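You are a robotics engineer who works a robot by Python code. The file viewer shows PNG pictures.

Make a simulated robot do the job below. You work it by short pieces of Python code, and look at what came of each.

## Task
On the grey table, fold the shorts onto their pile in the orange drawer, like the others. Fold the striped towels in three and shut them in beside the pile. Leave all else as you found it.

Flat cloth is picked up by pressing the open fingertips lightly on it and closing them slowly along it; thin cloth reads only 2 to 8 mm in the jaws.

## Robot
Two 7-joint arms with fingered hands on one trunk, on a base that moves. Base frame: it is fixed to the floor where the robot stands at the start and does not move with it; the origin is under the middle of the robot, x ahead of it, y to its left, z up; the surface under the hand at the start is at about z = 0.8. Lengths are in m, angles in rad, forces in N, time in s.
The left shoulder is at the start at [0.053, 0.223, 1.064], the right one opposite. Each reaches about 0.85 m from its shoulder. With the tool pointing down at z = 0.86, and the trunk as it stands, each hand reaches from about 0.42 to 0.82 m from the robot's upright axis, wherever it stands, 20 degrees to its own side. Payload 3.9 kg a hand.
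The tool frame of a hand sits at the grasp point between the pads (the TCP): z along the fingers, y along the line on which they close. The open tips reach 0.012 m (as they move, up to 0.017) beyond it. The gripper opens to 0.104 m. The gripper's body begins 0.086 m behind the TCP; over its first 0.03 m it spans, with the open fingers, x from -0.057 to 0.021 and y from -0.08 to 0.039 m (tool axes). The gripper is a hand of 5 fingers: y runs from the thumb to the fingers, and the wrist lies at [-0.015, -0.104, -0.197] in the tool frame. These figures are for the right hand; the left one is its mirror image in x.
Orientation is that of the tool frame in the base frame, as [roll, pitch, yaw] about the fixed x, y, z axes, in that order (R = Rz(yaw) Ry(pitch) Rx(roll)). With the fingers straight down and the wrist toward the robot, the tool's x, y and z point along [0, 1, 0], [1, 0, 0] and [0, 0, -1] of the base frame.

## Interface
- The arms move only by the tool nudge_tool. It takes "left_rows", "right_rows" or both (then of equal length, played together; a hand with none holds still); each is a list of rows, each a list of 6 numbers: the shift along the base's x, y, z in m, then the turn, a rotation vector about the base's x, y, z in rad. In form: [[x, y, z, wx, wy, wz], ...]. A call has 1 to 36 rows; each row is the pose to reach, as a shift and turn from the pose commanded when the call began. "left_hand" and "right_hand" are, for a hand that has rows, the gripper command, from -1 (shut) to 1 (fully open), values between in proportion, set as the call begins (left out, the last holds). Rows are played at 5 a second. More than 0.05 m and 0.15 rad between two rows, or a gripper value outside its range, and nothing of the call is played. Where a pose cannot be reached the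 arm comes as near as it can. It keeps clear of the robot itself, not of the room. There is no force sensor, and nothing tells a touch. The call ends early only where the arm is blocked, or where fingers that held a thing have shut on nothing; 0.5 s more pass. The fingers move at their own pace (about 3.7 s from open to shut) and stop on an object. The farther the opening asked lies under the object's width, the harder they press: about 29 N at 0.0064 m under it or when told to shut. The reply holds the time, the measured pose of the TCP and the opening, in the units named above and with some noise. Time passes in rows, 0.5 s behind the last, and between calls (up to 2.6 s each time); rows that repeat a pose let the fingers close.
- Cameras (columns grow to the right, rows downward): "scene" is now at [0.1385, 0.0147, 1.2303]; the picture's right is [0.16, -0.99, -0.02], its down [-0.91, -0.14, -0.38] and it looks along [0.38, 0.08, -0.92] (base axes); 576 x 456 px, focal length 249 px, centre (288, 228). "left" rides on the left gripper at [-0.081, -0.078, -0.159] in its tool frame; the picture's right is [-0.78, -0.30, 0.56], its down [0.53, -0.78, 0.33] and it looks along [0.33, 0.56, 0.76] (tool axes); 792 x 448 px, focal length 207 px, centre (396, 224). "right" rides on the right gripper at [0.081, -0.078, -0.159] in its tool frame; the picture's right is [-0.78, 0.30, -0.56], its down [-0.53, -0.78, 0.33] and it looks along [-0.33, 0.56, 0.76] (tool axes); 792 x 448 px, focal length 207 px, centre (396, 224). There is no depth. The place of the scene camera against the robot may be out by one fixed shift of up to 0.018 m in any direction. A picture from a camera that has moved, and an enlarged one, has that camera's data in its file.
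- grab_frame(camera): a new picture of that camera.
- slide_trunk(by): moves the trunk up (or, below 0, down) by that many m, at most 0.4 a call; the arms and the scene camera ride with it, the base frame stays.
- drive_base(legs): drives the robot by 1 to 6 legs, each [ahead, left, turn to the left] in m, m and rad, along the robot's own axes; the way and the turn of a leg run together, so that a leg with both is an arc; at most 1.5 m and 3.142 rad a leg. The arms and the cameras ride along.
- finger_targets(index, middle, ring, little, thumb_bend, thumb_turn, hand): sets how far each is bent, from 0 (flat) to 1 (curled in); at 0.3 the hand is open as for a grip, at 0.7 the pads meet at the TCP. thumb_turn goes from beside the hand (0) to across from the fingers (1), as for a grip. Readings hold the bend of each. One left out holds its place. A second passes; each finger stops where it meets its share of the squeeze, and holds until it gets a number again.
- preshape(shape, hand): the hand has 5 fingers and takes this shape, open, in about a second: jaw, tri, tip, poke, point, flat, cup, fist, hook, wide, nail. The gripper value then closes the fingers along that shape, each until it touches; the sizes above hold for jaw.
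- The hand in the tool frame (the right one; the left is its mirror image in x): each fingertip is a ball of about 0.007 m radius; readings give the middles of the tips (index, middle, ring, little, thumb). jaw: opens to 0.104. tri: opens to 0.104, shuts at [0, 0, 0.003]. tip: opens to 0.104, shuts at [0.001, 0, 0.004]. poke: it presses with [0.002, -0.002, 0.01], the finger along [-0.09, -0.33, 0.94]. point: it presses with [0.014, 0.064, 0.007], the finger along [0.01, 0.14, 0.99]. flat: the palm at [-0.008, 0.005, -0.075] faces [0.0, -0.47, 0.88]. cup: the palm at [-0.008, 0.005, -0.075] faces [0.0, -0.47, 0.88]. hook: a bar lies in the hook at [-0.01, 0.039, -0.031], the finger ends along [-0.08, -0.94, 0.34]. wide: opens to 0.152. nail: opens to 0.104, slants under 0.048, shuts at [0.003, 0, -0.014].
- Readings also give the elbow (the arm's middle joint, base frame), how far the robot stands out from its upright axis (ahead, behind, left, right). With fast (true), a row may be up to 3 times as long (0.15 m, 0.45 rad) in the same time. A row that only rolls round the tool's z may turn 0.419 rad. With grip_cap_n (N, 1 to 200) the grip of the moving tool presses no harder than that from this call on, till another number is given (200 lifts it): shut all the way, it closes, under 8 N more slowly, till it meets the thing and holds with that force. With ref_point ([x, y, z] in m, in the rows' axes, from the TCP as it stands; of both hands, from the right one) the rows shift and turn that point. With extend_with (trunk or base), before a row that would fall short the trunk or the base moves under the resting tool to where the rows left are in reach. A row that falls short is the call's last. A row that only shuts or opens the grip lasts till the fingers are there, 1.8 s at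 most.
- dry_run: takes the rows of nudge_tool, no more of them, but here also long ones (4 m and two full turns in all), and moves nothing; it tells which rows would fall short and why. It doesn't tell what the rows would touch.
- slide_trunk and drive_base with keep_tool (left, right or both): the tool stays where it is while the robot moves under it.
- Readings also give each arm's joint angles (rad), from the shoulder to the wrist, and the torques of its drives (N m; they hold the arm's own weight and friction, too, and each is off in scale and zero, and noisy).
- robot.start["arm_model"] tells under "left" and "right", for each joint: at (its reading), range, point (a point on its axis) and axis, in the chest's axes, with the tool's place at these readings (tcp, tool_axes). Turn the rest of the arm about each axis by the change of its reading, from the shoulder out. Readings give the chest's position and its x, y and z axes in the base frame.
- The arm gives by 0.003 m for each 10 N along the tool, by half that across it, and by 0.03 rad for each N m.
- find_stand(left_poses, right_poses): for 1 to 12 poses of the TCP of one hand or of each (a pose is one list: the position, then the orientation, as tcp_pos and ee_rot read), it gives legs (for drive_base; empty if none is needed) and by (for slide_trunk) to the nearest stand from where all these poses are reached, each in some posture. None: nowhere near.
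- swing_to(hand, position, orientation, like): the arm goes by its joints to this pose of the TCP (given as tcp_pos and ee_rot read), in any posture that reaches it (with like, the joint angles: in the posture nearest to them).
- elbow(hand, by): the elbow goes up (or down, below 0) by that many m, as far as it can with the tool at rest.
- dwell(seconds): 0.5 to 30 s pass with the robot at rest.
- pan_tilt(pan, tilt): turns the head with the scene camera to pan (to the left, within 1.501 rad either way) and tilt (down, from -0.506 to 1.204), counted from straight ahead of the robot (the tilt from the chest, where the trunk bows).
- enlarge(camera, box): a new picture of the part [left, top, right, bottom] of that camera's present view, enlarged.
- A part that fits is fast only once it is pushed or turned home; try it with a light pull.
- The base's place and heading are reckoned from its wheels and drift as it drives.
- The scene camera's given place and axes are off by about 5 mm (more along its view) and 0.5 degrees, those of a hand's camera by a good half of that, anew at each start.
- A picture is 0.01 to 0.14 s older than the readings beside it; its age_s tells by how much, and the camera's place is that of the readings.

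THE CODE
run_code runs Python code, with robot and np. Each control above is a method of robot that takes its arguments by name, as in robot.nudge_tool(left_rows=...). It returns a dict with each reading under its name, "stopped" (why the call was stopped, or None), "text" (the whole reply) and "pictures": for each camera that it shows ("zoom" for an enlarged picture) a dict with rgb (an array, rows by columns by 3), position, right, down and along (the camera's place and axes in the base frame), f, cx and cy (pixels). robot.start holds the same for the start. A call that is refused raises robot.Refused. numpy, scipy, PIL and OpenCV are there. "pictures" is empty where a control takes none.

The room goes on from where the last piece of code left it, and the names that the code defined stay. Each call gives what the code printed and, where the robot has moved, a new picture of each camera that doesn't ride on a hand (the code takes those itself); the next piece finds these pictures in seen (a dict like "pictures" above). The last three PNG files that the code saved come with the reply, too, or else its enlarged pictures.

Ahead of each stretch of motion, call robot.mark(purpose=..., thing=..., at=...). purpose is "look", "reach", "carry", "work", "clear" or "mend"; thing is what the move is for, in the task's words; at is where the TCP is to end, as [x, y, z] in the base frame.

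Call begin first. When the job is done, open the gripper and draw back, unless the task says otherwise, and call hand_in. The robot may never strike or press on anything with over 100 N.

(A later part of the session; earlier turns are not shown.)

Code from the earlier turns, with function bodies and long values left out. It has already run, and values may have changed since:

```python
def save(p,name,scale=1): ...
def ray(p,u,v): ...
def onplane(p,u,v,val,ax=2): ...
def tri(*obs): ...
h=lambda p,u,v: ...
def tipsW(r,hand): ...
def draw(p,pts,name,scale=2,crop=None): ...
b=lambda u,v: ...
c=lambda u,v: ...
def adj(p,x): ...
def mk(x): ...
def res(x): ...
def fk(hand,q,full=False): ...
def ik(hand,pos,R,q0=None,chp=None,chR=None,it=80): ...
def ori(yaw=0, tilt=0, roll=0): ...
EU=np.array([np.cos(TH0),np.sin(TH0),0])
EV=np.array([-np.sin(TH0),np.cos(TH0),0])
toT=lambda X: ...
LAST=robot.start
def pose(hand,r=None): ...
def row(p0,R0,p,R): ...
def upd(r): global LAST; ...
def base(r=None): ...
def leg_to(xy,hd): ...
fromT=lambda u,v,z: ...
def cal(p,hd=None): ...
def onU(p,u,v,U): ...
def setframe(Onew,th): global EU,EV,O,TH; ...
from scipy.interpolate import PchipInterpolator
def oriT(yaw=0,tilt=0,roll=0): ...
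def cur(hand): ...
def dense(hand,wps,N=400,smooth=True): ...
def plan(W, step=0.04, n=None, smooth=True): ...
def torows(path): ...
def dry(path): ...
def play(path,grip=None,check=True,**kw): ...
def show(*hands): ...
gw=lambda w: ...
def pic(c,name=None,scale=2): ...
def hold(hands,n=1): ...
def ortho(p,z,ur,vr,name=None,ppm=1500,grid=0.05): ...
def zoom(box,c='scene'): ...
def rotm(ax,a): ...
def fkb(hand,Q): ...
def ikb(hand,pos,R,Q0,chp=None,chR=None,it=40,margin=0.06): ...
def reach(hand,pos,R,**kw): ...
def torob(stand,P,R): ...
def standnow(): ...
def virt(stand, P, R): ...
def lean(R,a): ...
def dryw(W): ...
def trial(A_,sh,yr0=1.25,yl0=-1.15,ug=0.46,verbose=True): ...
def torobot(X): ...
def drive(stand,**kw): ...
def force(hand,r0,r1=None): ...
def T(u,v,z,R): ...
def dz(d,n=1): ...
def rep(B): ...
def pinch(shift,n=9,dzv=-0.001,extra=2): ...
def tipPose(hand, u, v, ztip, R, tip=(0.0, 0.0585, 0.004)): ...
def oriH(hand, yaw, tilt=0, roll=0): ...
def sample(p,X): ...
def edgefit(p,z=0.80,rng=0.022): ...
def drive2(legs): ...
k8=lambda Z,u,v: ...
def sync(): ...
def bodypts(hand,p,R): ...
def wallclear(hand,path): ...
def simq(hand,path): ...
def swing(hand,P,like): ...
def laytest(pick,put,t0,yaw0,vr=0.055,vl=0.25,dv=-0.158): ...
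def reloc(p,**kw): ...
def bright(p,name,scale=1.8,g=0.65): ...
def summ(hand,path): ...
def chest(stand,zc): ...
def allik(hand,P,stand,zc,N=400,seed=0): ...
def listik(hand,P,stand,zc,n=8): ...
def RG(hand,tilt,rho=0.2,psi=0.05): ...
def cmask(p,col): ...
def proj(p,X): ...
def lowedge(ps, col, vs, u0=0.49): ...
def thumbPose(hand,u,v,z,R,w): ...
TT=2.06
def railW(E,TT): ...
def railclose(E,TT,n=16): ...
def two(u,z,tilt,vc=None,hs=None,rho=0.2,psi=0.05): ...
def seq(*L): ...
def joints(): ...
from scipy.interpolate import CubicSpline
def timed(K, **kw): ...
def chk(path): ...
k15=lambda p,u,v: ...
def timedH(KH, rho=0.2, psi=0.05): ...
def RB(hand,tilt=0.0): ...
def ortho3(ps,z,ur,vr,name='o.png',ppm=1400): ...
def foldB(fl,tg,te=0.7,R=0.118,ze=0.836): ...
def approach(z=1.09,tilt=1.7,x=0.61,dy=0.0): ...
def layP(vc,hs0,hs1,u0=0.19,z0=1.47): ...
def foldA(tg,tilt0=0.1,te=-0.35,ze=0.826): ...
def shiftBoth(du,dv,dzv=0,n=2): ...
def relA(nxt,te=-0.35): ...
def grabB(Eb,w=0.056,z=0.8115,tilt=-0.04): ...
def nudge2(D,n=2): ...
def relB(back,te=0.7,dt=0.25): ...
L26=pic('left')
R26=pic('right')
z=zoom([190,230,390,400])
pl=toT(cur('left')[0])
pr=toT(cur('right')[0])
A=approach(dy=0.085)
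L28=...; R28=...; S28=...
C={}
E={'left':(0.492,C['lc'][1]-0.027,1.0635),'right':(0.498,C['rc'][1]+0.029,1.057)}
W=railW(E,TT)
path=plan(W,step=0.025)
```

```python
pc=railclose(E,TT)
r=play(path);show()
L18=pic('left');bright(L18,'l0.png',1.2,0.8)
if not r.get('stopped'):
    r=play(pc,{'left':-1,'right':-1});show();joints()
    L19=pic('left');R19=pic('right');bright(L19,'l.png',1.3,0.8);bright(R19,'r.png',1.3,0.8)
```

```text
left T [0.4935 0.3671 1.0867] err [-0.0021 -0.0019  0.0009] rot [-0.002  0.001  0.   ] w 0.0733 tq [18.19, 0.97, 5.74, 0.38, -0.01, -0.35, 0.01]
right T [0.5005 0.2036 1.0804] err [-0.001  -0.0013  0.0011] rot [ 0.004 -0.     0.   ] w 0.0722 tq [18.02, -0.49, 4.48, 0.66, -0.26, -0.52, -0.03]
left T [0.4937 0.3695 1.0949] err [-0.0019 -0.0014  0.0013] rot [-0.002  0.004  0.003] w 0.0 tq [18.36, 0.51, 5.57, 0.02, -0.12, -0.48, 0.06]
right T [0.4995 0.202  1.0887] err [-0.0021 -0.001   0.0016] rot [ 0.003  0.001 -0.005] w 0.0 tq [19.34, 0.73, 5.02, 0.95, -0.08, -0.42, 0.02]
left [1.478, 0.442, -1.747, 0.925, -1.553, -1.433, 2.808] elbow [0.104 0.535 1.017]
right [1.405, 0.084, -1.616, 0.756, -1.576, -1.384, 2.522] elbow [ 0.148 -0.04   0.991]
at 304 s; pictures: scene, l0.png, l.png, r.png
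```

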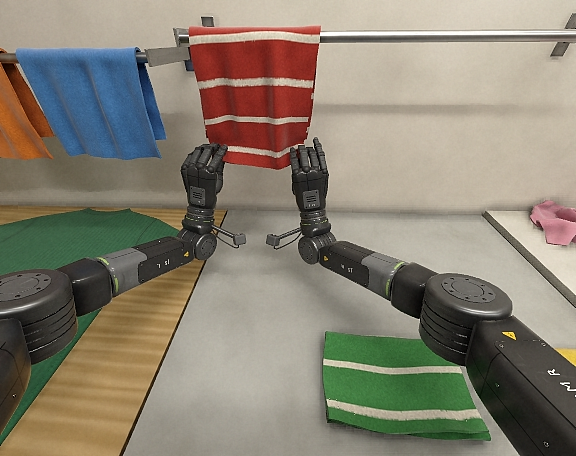

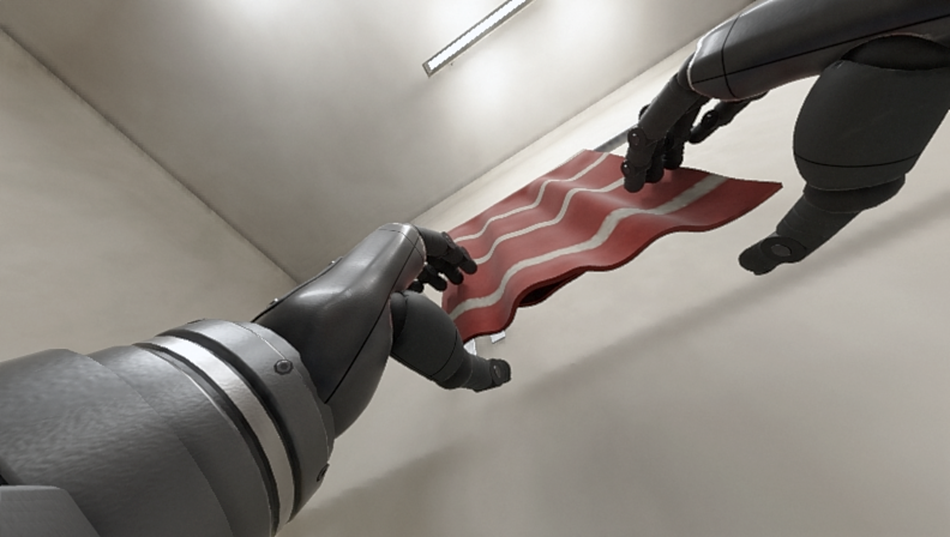

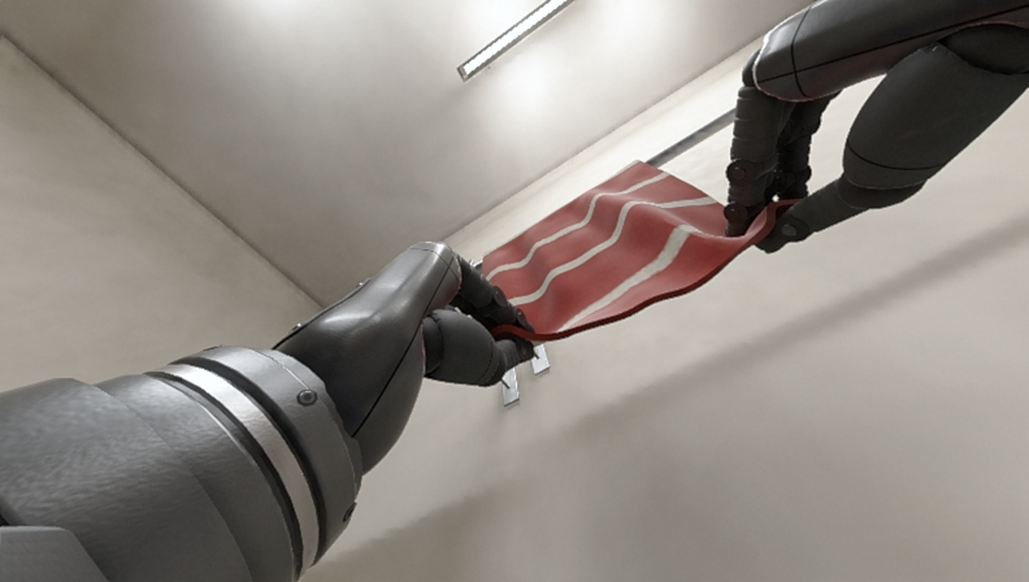

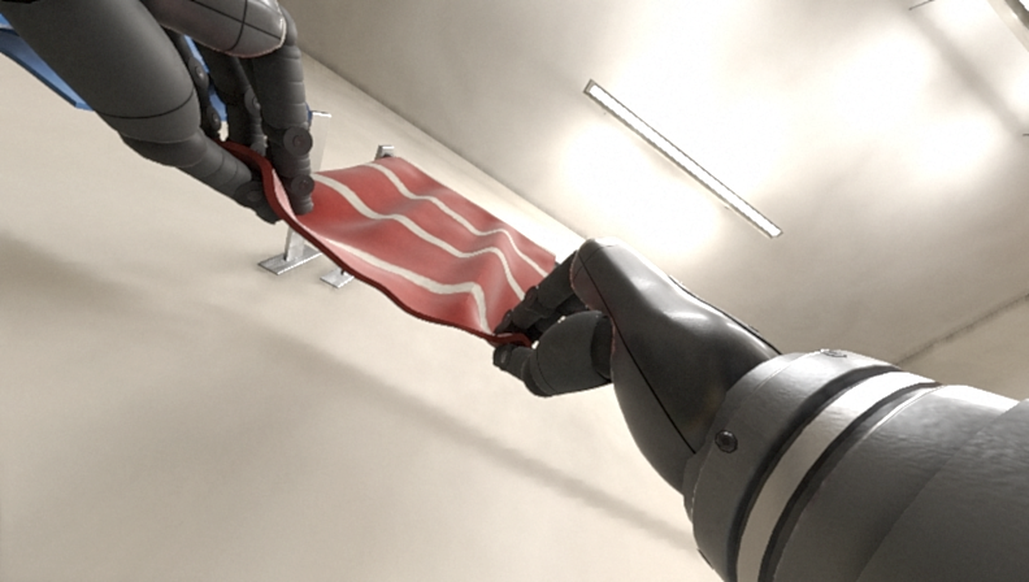

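```python
VC=0.288;HS=0.089
robot.mark(purpose='carry',thing='striped towel (red)',at=list(map(float,fromT(0.19,VC,1.47))))
r=drive2([[-0.132,0.008,0]])
S20=pic('scene');reloc(S20);show()
vc0=(toT(cur('left')[0])[1]+toT(cur('right')[0])[1])/2
path=plan(seq(two(0.28,1.22,1.65,vc=vc0,hs=0.086),two(0.19,1.47,1.1)),step=0.035)
r=play(path);show();joints()
L19=pic('left');bright(L19,'l.png',1.4,0.8)
```

```text
stand [-0.3498  0.1747  0.0447]
front n 28 du -0.0011 slope -0.0021 left 18 -0.0022 right 8 -0.0102
stand [-0.3483  0.1786  0.0425]
left T [0.3664 0.373  1.0946] err [0. 0. 0.] rot [0. 0. 0.] w 0.0 tq [17.86, 0.44, 5.56, 0.47, -0.13, -0.49, 0.01]
right T [0.3714 0.2052 1.0886] err [0. 0. 0.] rot [0. 0. 0.] w 0.0 tq [18.42, -0.08, 4.67, 0.75, -0.19, -0.56, 0.03]
left T [0.1899 0.3776 1.4704] err [-0.0001  0.0006  0.0004] rot [-0.001  0.002  0.002] w 0.0 tq [9.98, -4.6, 5.51, -3.41, -0.95, 0.77, 0.11]
right T [0.1897 0.1999 1.4706] err [-0.0001  0.001   0.0006] rot [-0.002 -0.    -0.   ] w 0.0 tq [13.62, 2.08, 4.23, -2.25, -1.07, 0.69, 0.01]
left [2.667, 0.775, -1.646, 1.552, 1.117, -0.799, 0.972] elbow [-0.183  0.626  1.291]
right [2.25, 0.229, -0.977, 1.443, 0.536, -1.374, 0.946] elbow [-0.025 -0.088  1.267]
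at 310 s; pictures: scene, l.png
```

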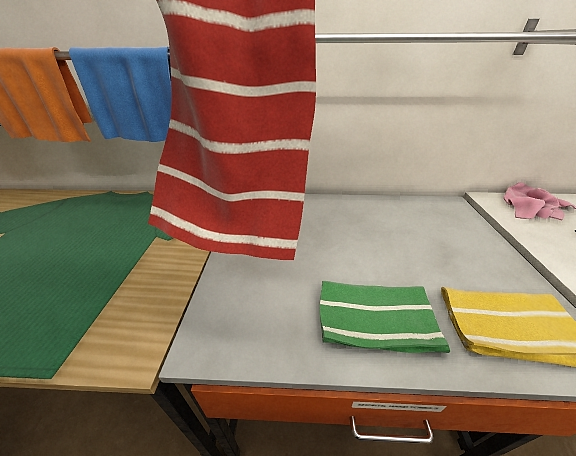

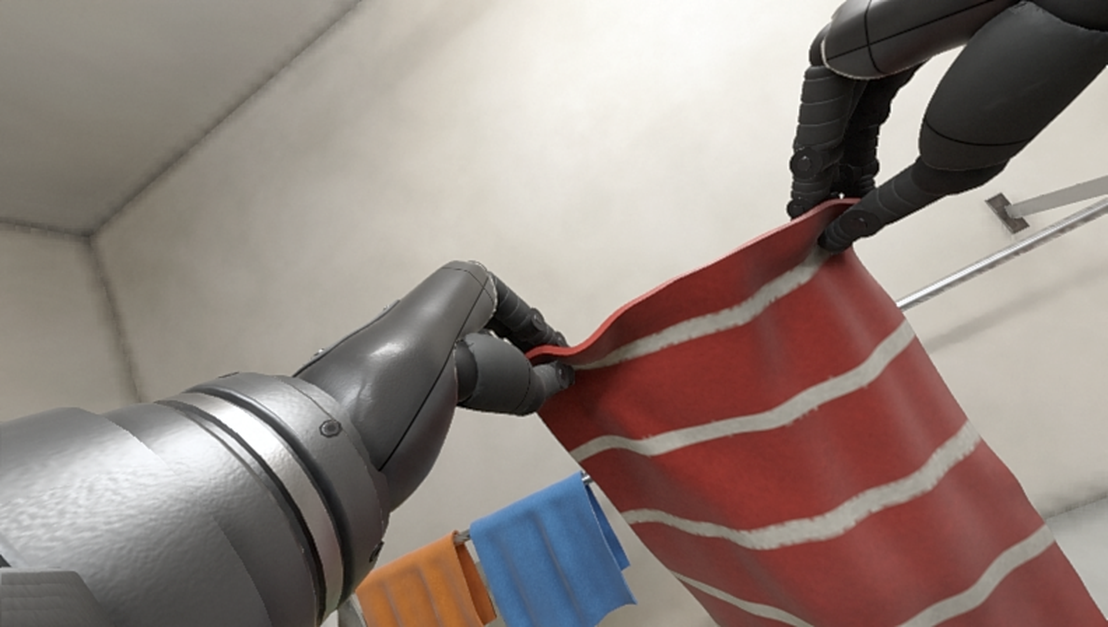

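```python
def layP(vc,hs0,hs1,u0=0.19,z0=1.47,du=0.0):
    K=np.array([(0,u0,z0,1.1,hs0),(2.3,0.395+du,1.30,1.0,hs1),(3.1,0.335+du,1.228,0.9,hs1),(3.8,0.245+du,1.175,0.65,hs1),(4.5,0.16+du,1.11,0.38,hs1),(5.8,0.085+0.3*du,0.99,0.08,hs1)])
    cs=CubicSpline(K[:,0],K[:,1:4],bc_type='clamped');v0=(toT(cur('left')[0])[1]+toT(cur('right')[0])[1])/2
    return seq(*[two(*cs(t),vc=np.interp(t,[0,2],[v0,vc]),hs=np.interp(t,K[:,0],K[:,4])) for t in np.arange(1,30)/5])
VC=0.29;path=layP(VC,0.089,0.093,du=-0.018);chk(path)
R21=pic('right','r.png',1.3);L21=pic('left','l.png',1.3)
ortho(S20,0.812,(-0.02,0.3),(-0.46,0.5),'o.png',ppm=1300)
```

```text
left 29 step 0.031 rot 0.080 ('err 0.0000', 'qmin', array([ 2.17,  0.62, -1.87,  1.24,  0.66, -1.1 ,  0.97]), 'qmax', array([ 2.65,  1.15, -1.65,  2.31,  1.31, -0.46,  1.27]), 'elbow zmin 1.162', 'wrist zmin 1.172', 'qend', array([ 2.25,  1.15, -1.87,  2.31,  1.29, -1.09,  1.24]))
right 29 step 0.031 rot 0.080 ('err 0.0000', 'qmin', array([ 1.49,  0.2 , -1.12,  1.16,  0.3 , -1.91,  0.95]), 'qmax', array([ 2.24,  0.36, -0.98,  2.18,  0.87, -0.94,  1.52]), 'elbow zmin 1.033', 'wrist zmin 1.172', 'qend', array([ 1.49,  0.36, -1.06,  2.18,  0.87, -1.9 ,  1.52]))
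every row is in reach
at 313 s; pictures: scene, r.png, l.png, o.png
```

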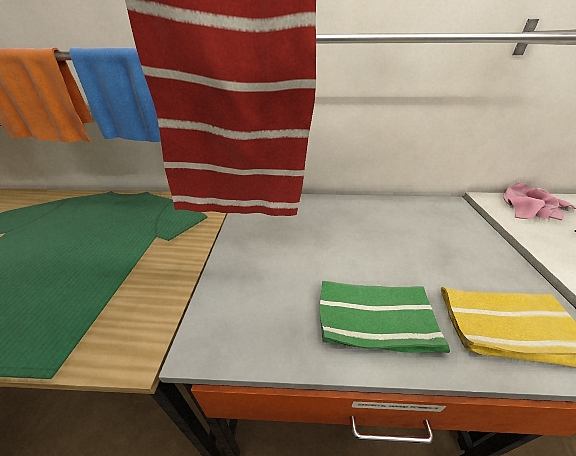

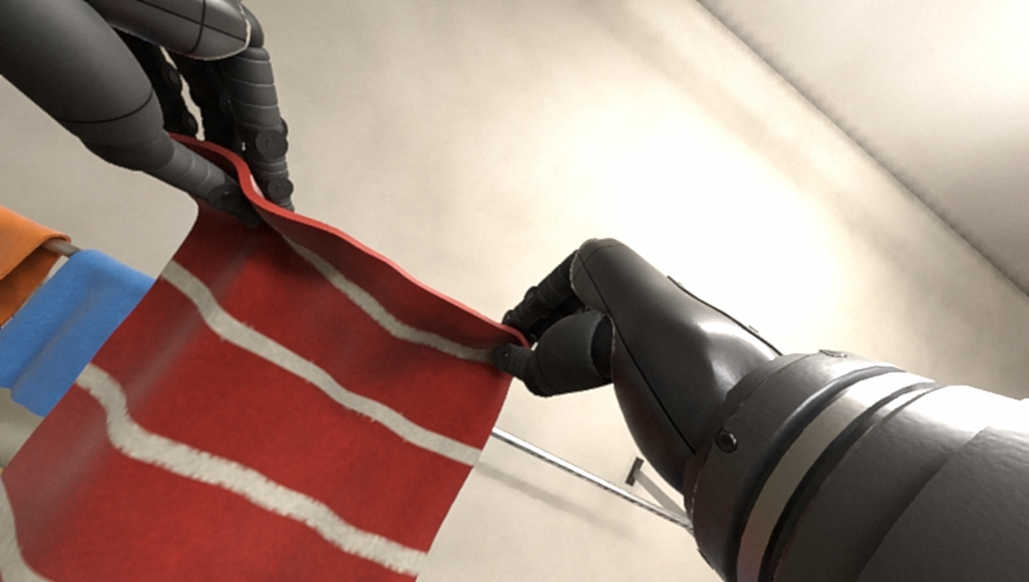

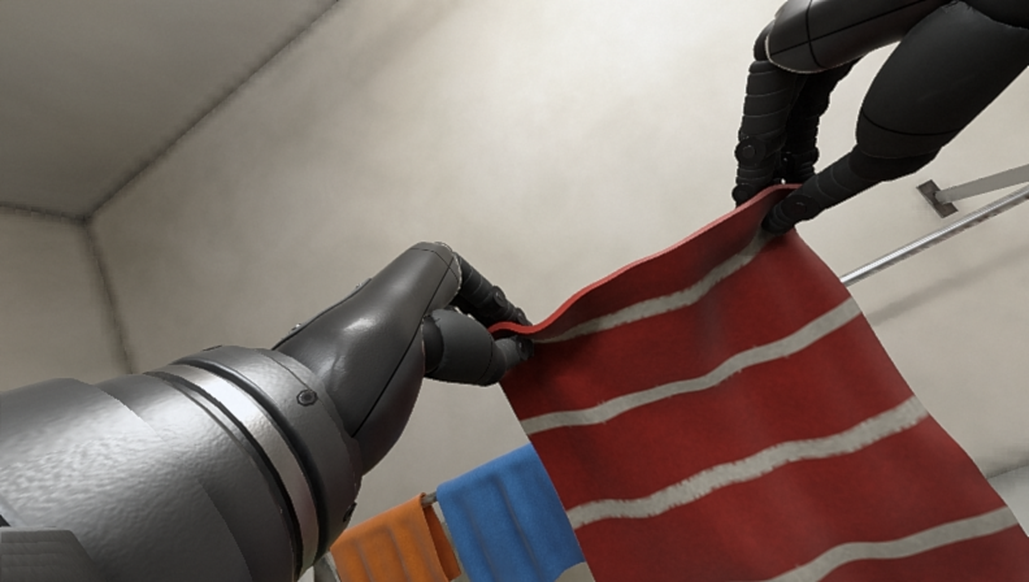

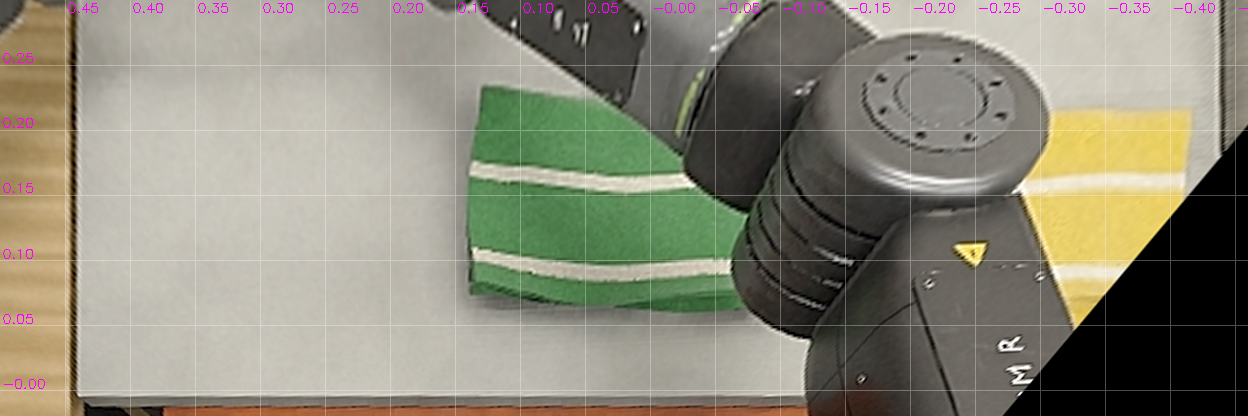

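```python
path=layP(VC,0.089,0.0925,du=-0.018)
robot.mark(purpose='carry',thing='striped towel (red)',at=list(map(float,fromT(0.08,VC,0.99))))
r=play(path);show();joints()
S22=pic('scene');L22=pic('left');R22=pic('right');bright(L22,'l.png',1.5,0.8);bright(R22,'r.png',1.5,0.8)
ortho3([L22,R22,S22],0.804,(0.1,0.45),(0.11,0.48),ppm=1500)
```

```text
left T [0.0787 0.3824 0.9904] err [-0.0009  0.0001  0.0004] rot [-0.001 -0.006  0.001] w 0.0 tq [9.08, -4.22, 6.26, -1.85, -0.84, 0.48, 0.08]
right T [0.0784 0.1972 0.9909] err [-0.0012 -0.0001  0.0009] rot [-0.006 -0.006 -0.003] w 0.0 tq [13.75, 1.48, 6.23, -1.05, -0.78, 0.06, -0.06]
left [2.231, 1.147, -1.838, 2.318, 1.285, -1.107, 1.253] elbow [-0.193  0.701  1.16 ]
right [1.665, 0.428, -1.225, 2.196, 0.977, -1.768, 1.646] elbow [ 0.014 -0.146  1.085]
at 320 s; pictures: scene, l.png, r.png, o.png
```

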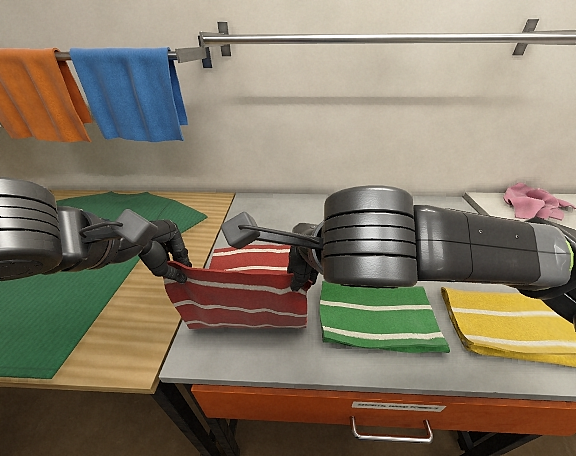

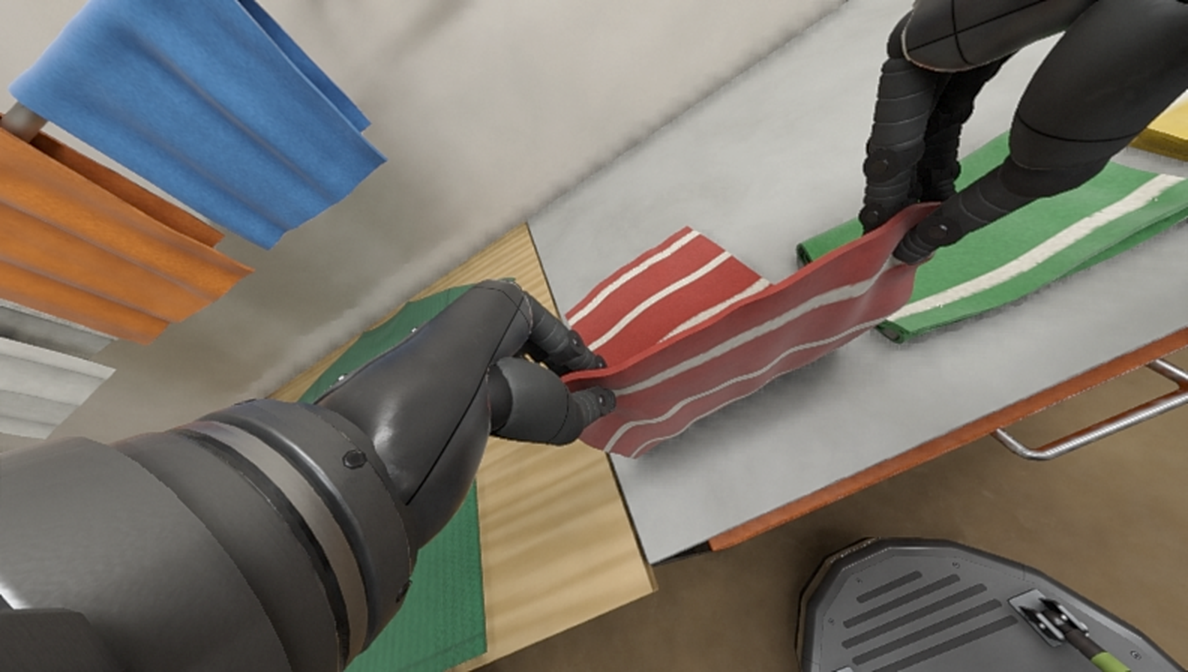

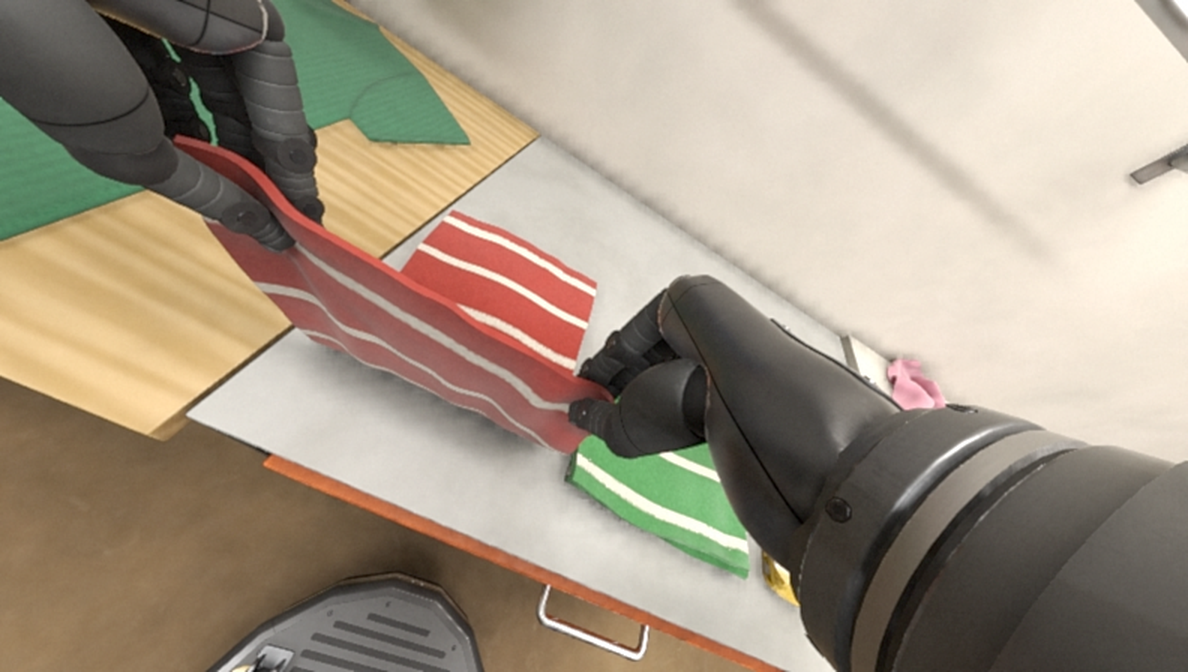

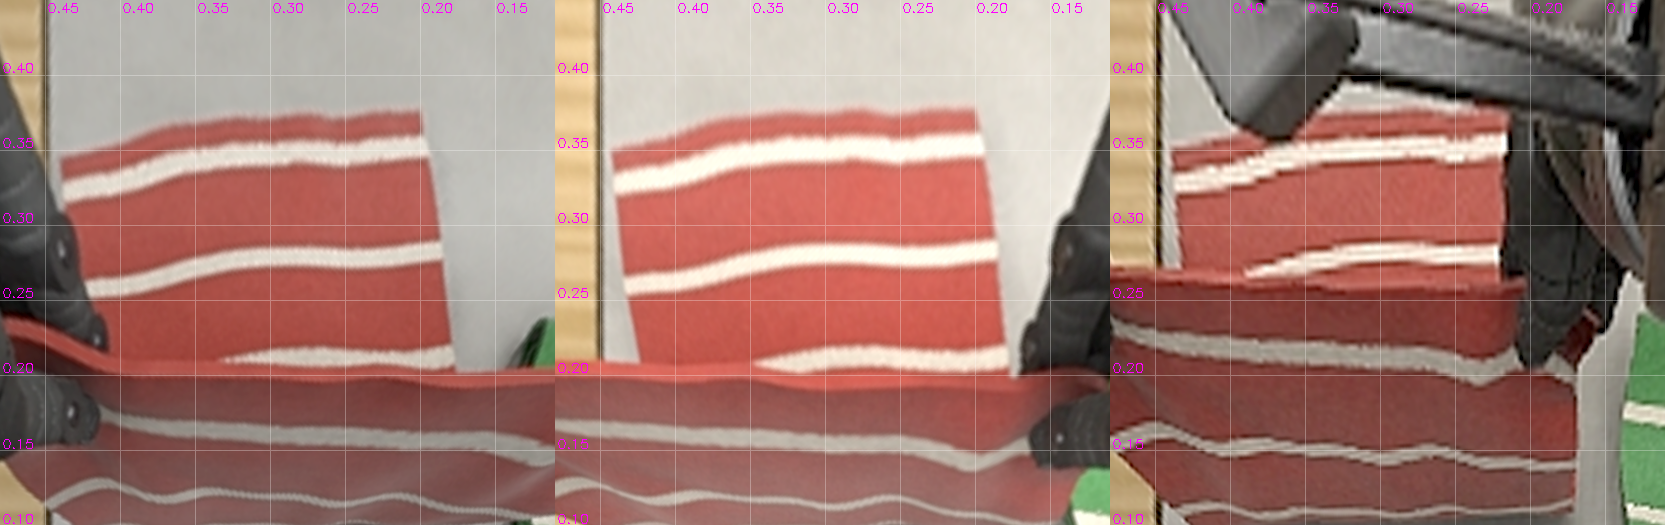

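```python
X,e=tri(k15(L22,658,590),k15(R22,160,438),(S22,153,389));print('wood corner',toT(X).round(3),e)
tg={'left':(0.147,0.385),'right':(0.170,0.2015)}
path=foldA(tg,tilt0=0.08);chk(path)
robot.mark(purpose='work',thing='striped towel (red)',at=list(map(float,fromT(0.159,0.293,0.826))))
B0=LAST;r=play(path);show()
L23=pic('left');R23=pic('right');bright(L23,'l.png',1.5,0.8)
z=zoom([140,220,340,390]);save(z,'z.png',1.6);ortho3([L23,R23,z],0.808,(0.0,0.42),(0.11,0.48))
```

```text
wood corner [-0.021  0.445  0.803] [0.0006, 0.0007, 0.0007]
left 15 step 0.019 rot 0.042 ('err 0.0000', 'qmin', array([ 1.88,  0.84, -1.99,  1.75,  1.18, -1.1 ,  0.93]), 'qmax', array([ 2.22,  1.18, -1.85,  2.38,  1.55, -0.94,  1.3 ]), 'elbow zmin 1.123', 'wrist zmin 1.040', 'qend', array([ 1.88,  0.84, -1.98,  1.75,  1.55, -0.95,  0.93]))
right 15 step 0.020 rot 0.042 ('err 0.0000', 'qmin', array([ 1.42,  0.37, -1.34,  1.56,  0.91, -1.76,  1.24]), 'qmax', array([ 1.65,  0.46, -1.23,  2.23,  1.11, -1.41,  1.69]), 'elbow zmin 1.005', 'wrist zmin 1.040', 'qend', array([ 1.42,  0.37, -1.33,  1.56,  1.11, -1.41,  1.24]))
every row is in reach
left T [0.1458 0.3843 0.8264] err [-0.0013 -0.0005  0.0004] rot [-0.004 -0.003 -0.005] w 0.0 tq [14.3, -0.65, 7.05, -0.01, -0.29, 0.4, 0.07]
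right T [0.1692 0.2009 0.8268] err [-0.0008 -0.0004  0.0008] rot [-0.004 -0.004  0.003] w 0.0 tq [16.0, 1.25, 6.95, 1.5, -0.36, 0.32, 0.06]
at 324 s; pictures: scene, l.png, z.png, o.png
```

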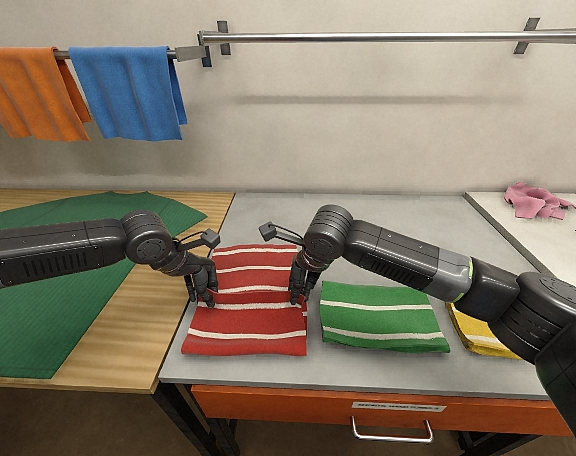

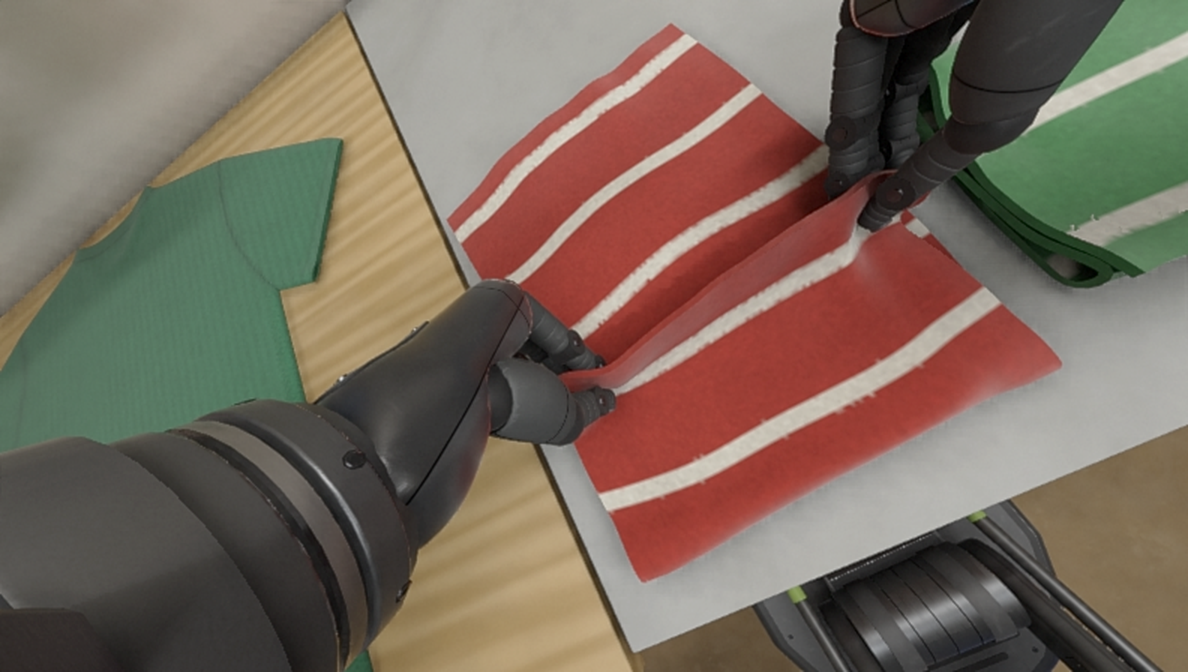

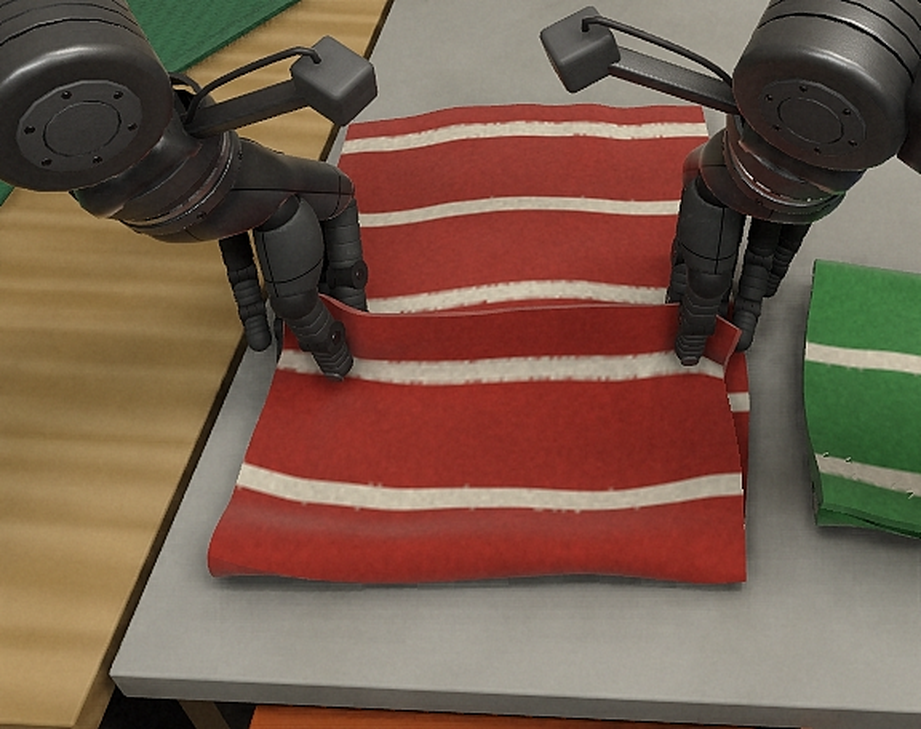

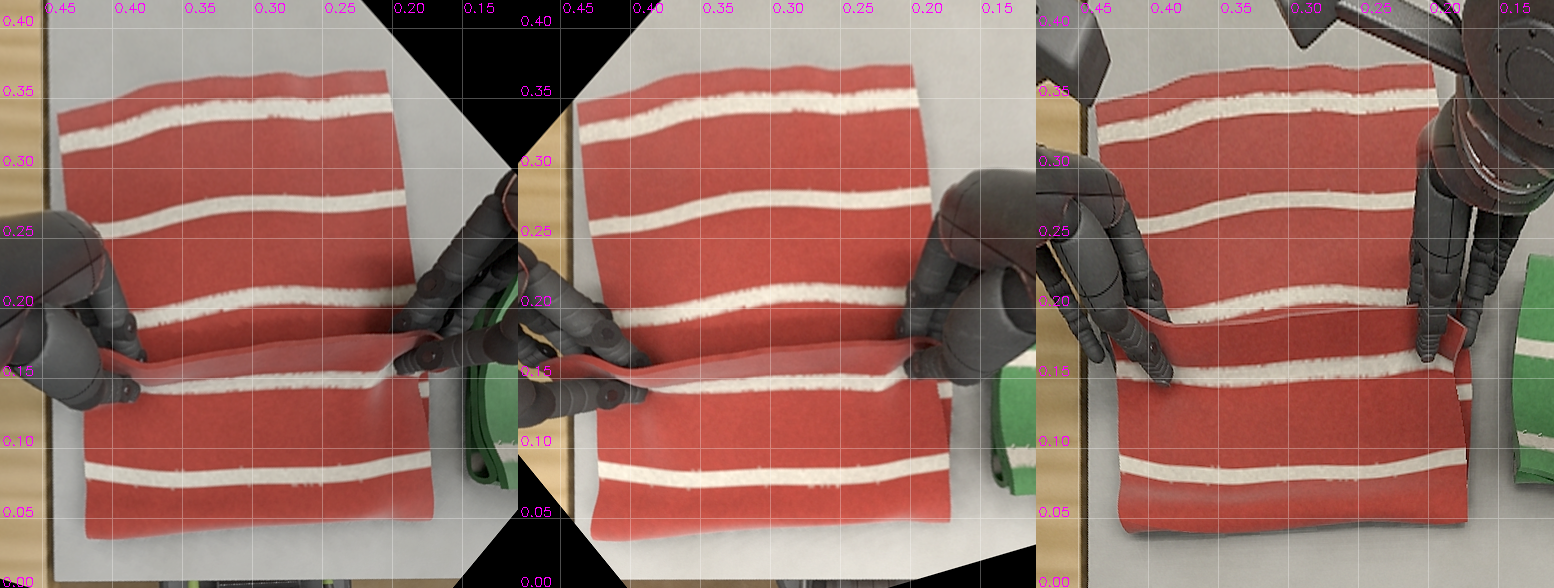

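```python
PSI={'left':0.0,'right':0.2}
def RB(hand,tilt=0.0): return lean(oriH(hand,PSI[hand],0,0.13),tilt)
def relA(nxt,te=-0.35):
    path={}
    for h_ in ('left','right'):
        p0=toT(cur(h_)[0]);u,v=nxt[h_]
        K=np.array([(0,*p0,te),(1.0,p0[0]-0.003,p0[1],p0[2]+0.004,te+0.02),(2.0,p0[0]-0.002,p0[1],p0[2]+0.016,te+0.08),(2.6,p0[0]+0.02,p0[1],0.875,-0.17),(3.2,(p0[0]+0.03+u)/2+0.01,(p0[1]+v)/2,0.878,-0.08),(4.0,u,v,0.845,-0.04)])
        cs=PchipInterpolator(K[:,0],K[:,1:]);w=[]
        for t in np.arange(1,21)/5:
            x=cs(t);a=np.clip((t-2)/2,0,1);w.append(T(*x[:3],RG(h_,x[3],0.2-0.07*a,0.05+(PSI[h_]-0.05)*a)))
        path[h_]=w
    return path
shiftBoth(0,-0.006)
nxt={'left':(0.357-0.02,0.441-0.036),'right':(0.376-0.02,0.2+0.033)}
path=relA(nxt);chk(path)
robot.mark(purpose='reach',thing='striped towel (red), far edge',at=list(map(float,fromT(0.346,0.32,0.812))))
r=play(path,{'left':gw(0.058),'right':gw(0.058)});show();joints()
L24=pic('left');R24=pic('right');bright(L24,'l.png',1.5,0.8)
z=zoom([140,220,340,390]);save(z,'z.png',1.6);ortho3([L24,R24,z],0.805,(0.0,0.42),(0.11,0.48))
```

```text
left 20 step 0.041 rot 0.038 ('err 0.0000', 'qmin', array([ 1.78,  0.54, -1.98,  1.11,  1.38, -0.95,  0.67]), 'qmax', array([ 1.98,  0.87, -1.91,  1.86,  1.54, -0.77,  1.06]), 'elbow zmin 1.106', 'wrist zmin 1.040', 'qend', array([ 1.78,  0.54, -1.91,  1.11,  1.52, -0.77,  0.67]))
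right 20 step 0.040 rot 0.041 ('err 0.0000', 'qmin', array([ 1.42,  0.01, -1.33,  0.71,  1.  , -1.42,  0.62]), 'qmax', array([ 1.54,  0.41, -1.32,  1.68,  1.11, -1.02,  1.3 ]), 'elbow zmin 1.005', 'wrist zmin 1.040', 'qend', array([ 1.53,  0.01, -1.32,  0.71,  1.06, -1.02,  0.62]))
every row is in reach
left T [0.336  0.4047 0.8454] err [-0.001  -0.0001  0.0004] rot [0.001 0.003 0.   ] w 0.0581 tq [17.95, 0.03, 6.44, -0.78, -0.45, 0.67, 0.08]
right T [0.3553 0.232  0.8448] err [-0.0009 -0.0008 -0.0002] rot [-0.004 -0.001 -0.003] w 0.0585 tq [19.18, 0.98, 4.62, 1.97, -0.36, 0.71, 0.03]
left [1.782, 0.545, -1.892, 1.127, 1.492, -0.784, 0.688] elbow [-0.032  0.571  1.107]
right [1.524, 0.028, -1.312, 0.747, 1.037, -1.035, 0.642] elbow [ 0.027 -0.017  1.037]
at 332 s; pictures: scene, l.png, z.png, o.png
```

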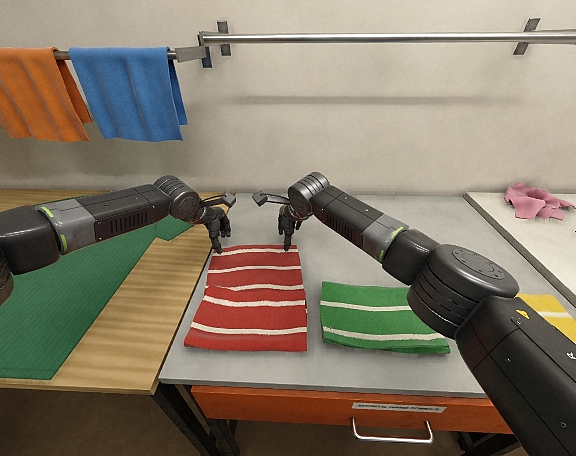

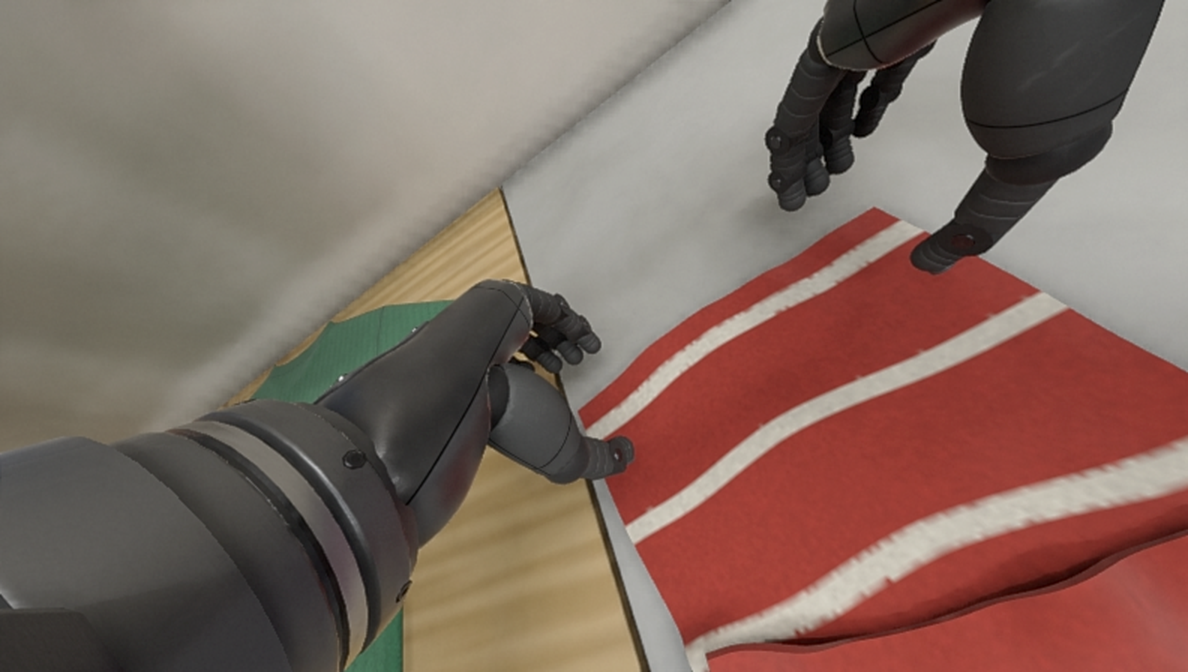

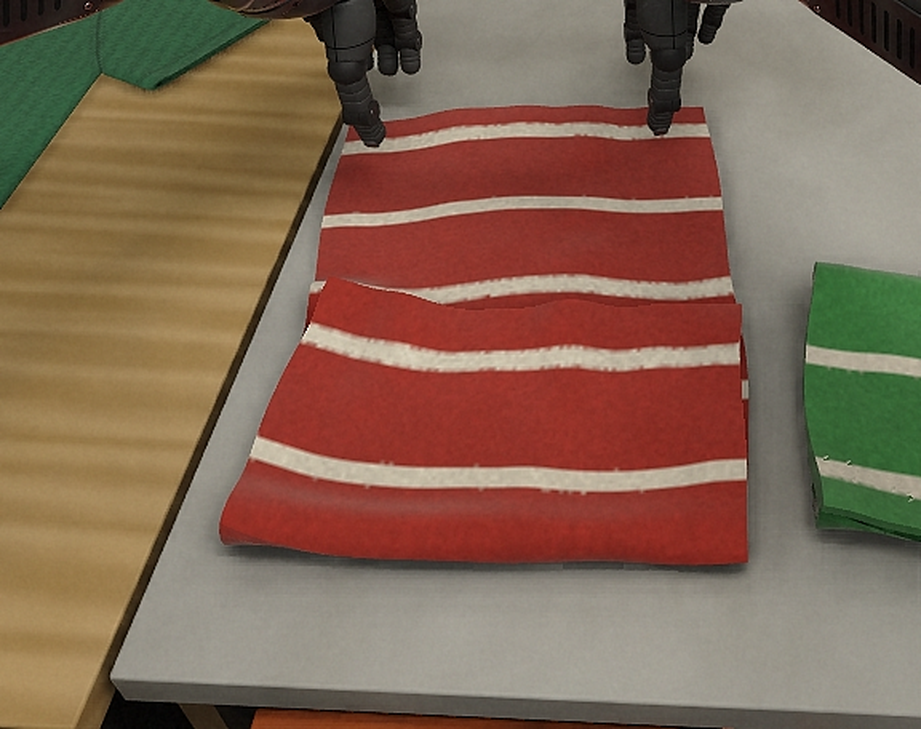

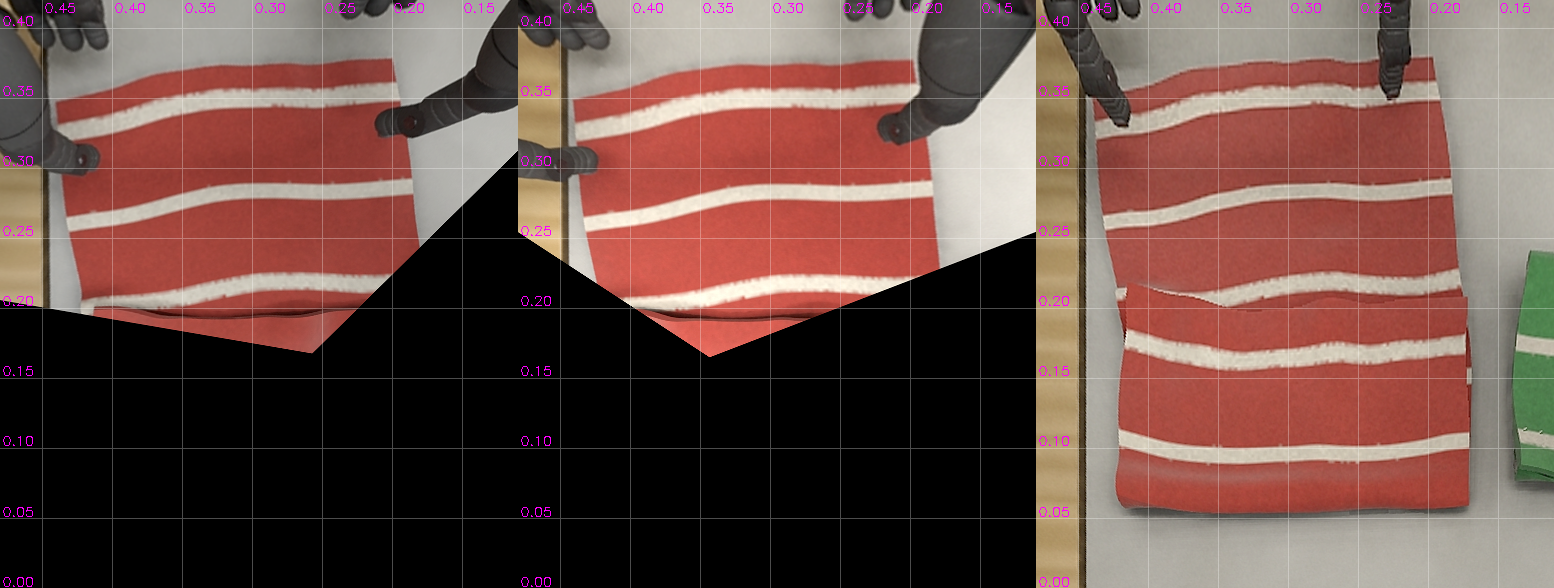

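```python
B0=grabB({'left':(0.360,0.405),'right':(0.377,0.232)},w=0.058)
ok=all(tipsW(LAST,h_)[:3,2].min()-0.007<0.803 for h_ in ('left','right'))
if ok:
    r=pinch({'left':(-0.02,0.0),'right':(-0.02,-0.004)},n=10,extra=2);rep(B0)
    for h_ in ('left','right'):print(h_,LAST[h_+'_bend'],LAST[h_+'_fingertips'])
L25=pic('left');R25=pic('right');bright(L25,'l.png',1.5,0.8);bright(R25,'r.png',1.5,0.8)
```

```text
left z cmd 0.8115 err [-0.0005  0.0002  0.0031] F [-0.3  0.8  4. ] tips z [0.8035 0.8014 0.8032 0.8121 0.8063] w 0.0581
right z cmd 0.8115 err [-0.0007 -0.0003  0.0028] F [ 0.7 -1.1  5. ] tips z [0.8028 0.8012 0.8022 0.8125 0.8056] w 0.0589
left z cmd 0.8105 err [ 0.0001 -0.0006  0.004 ] F [ 1.1 -0.7  4.8] tips z [0.8034 0.8018 0.8033 0.8137 0.8052] w 0.0
right z cmd 0.8105 err [-0.0005  0.0004  0.004 ] F [1.4 1.3 4. ] tips z [0.8031 0.8004 0.802  0.8138 0.8041] w 0.0
left [0.68, 0.7, 0.72, 0.72, 0.67, 1.0] [[-0.0061, 0.0055, 0.0048], [0.0109, 0.0042, 0.0041], [0.0282, 0.0003, 0.0005], [0.0426, 0.0019, -0.012], [-0.0008, -0.0129, 0.0029]]
right [0.68, 0.7, 0.72, 0.72, 0.66, 1.0] [[0.0067, 0.0068, 0.0051], [-0.011, 0.0038, 0.0055], [-0.0276, -0.0004, 0.0018], [-0.0416, 0.0014, -0.0121], [-0.0001, -0.0147, 0.0039]]
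at 337 s; pictures: scene, l.png, r.png
```

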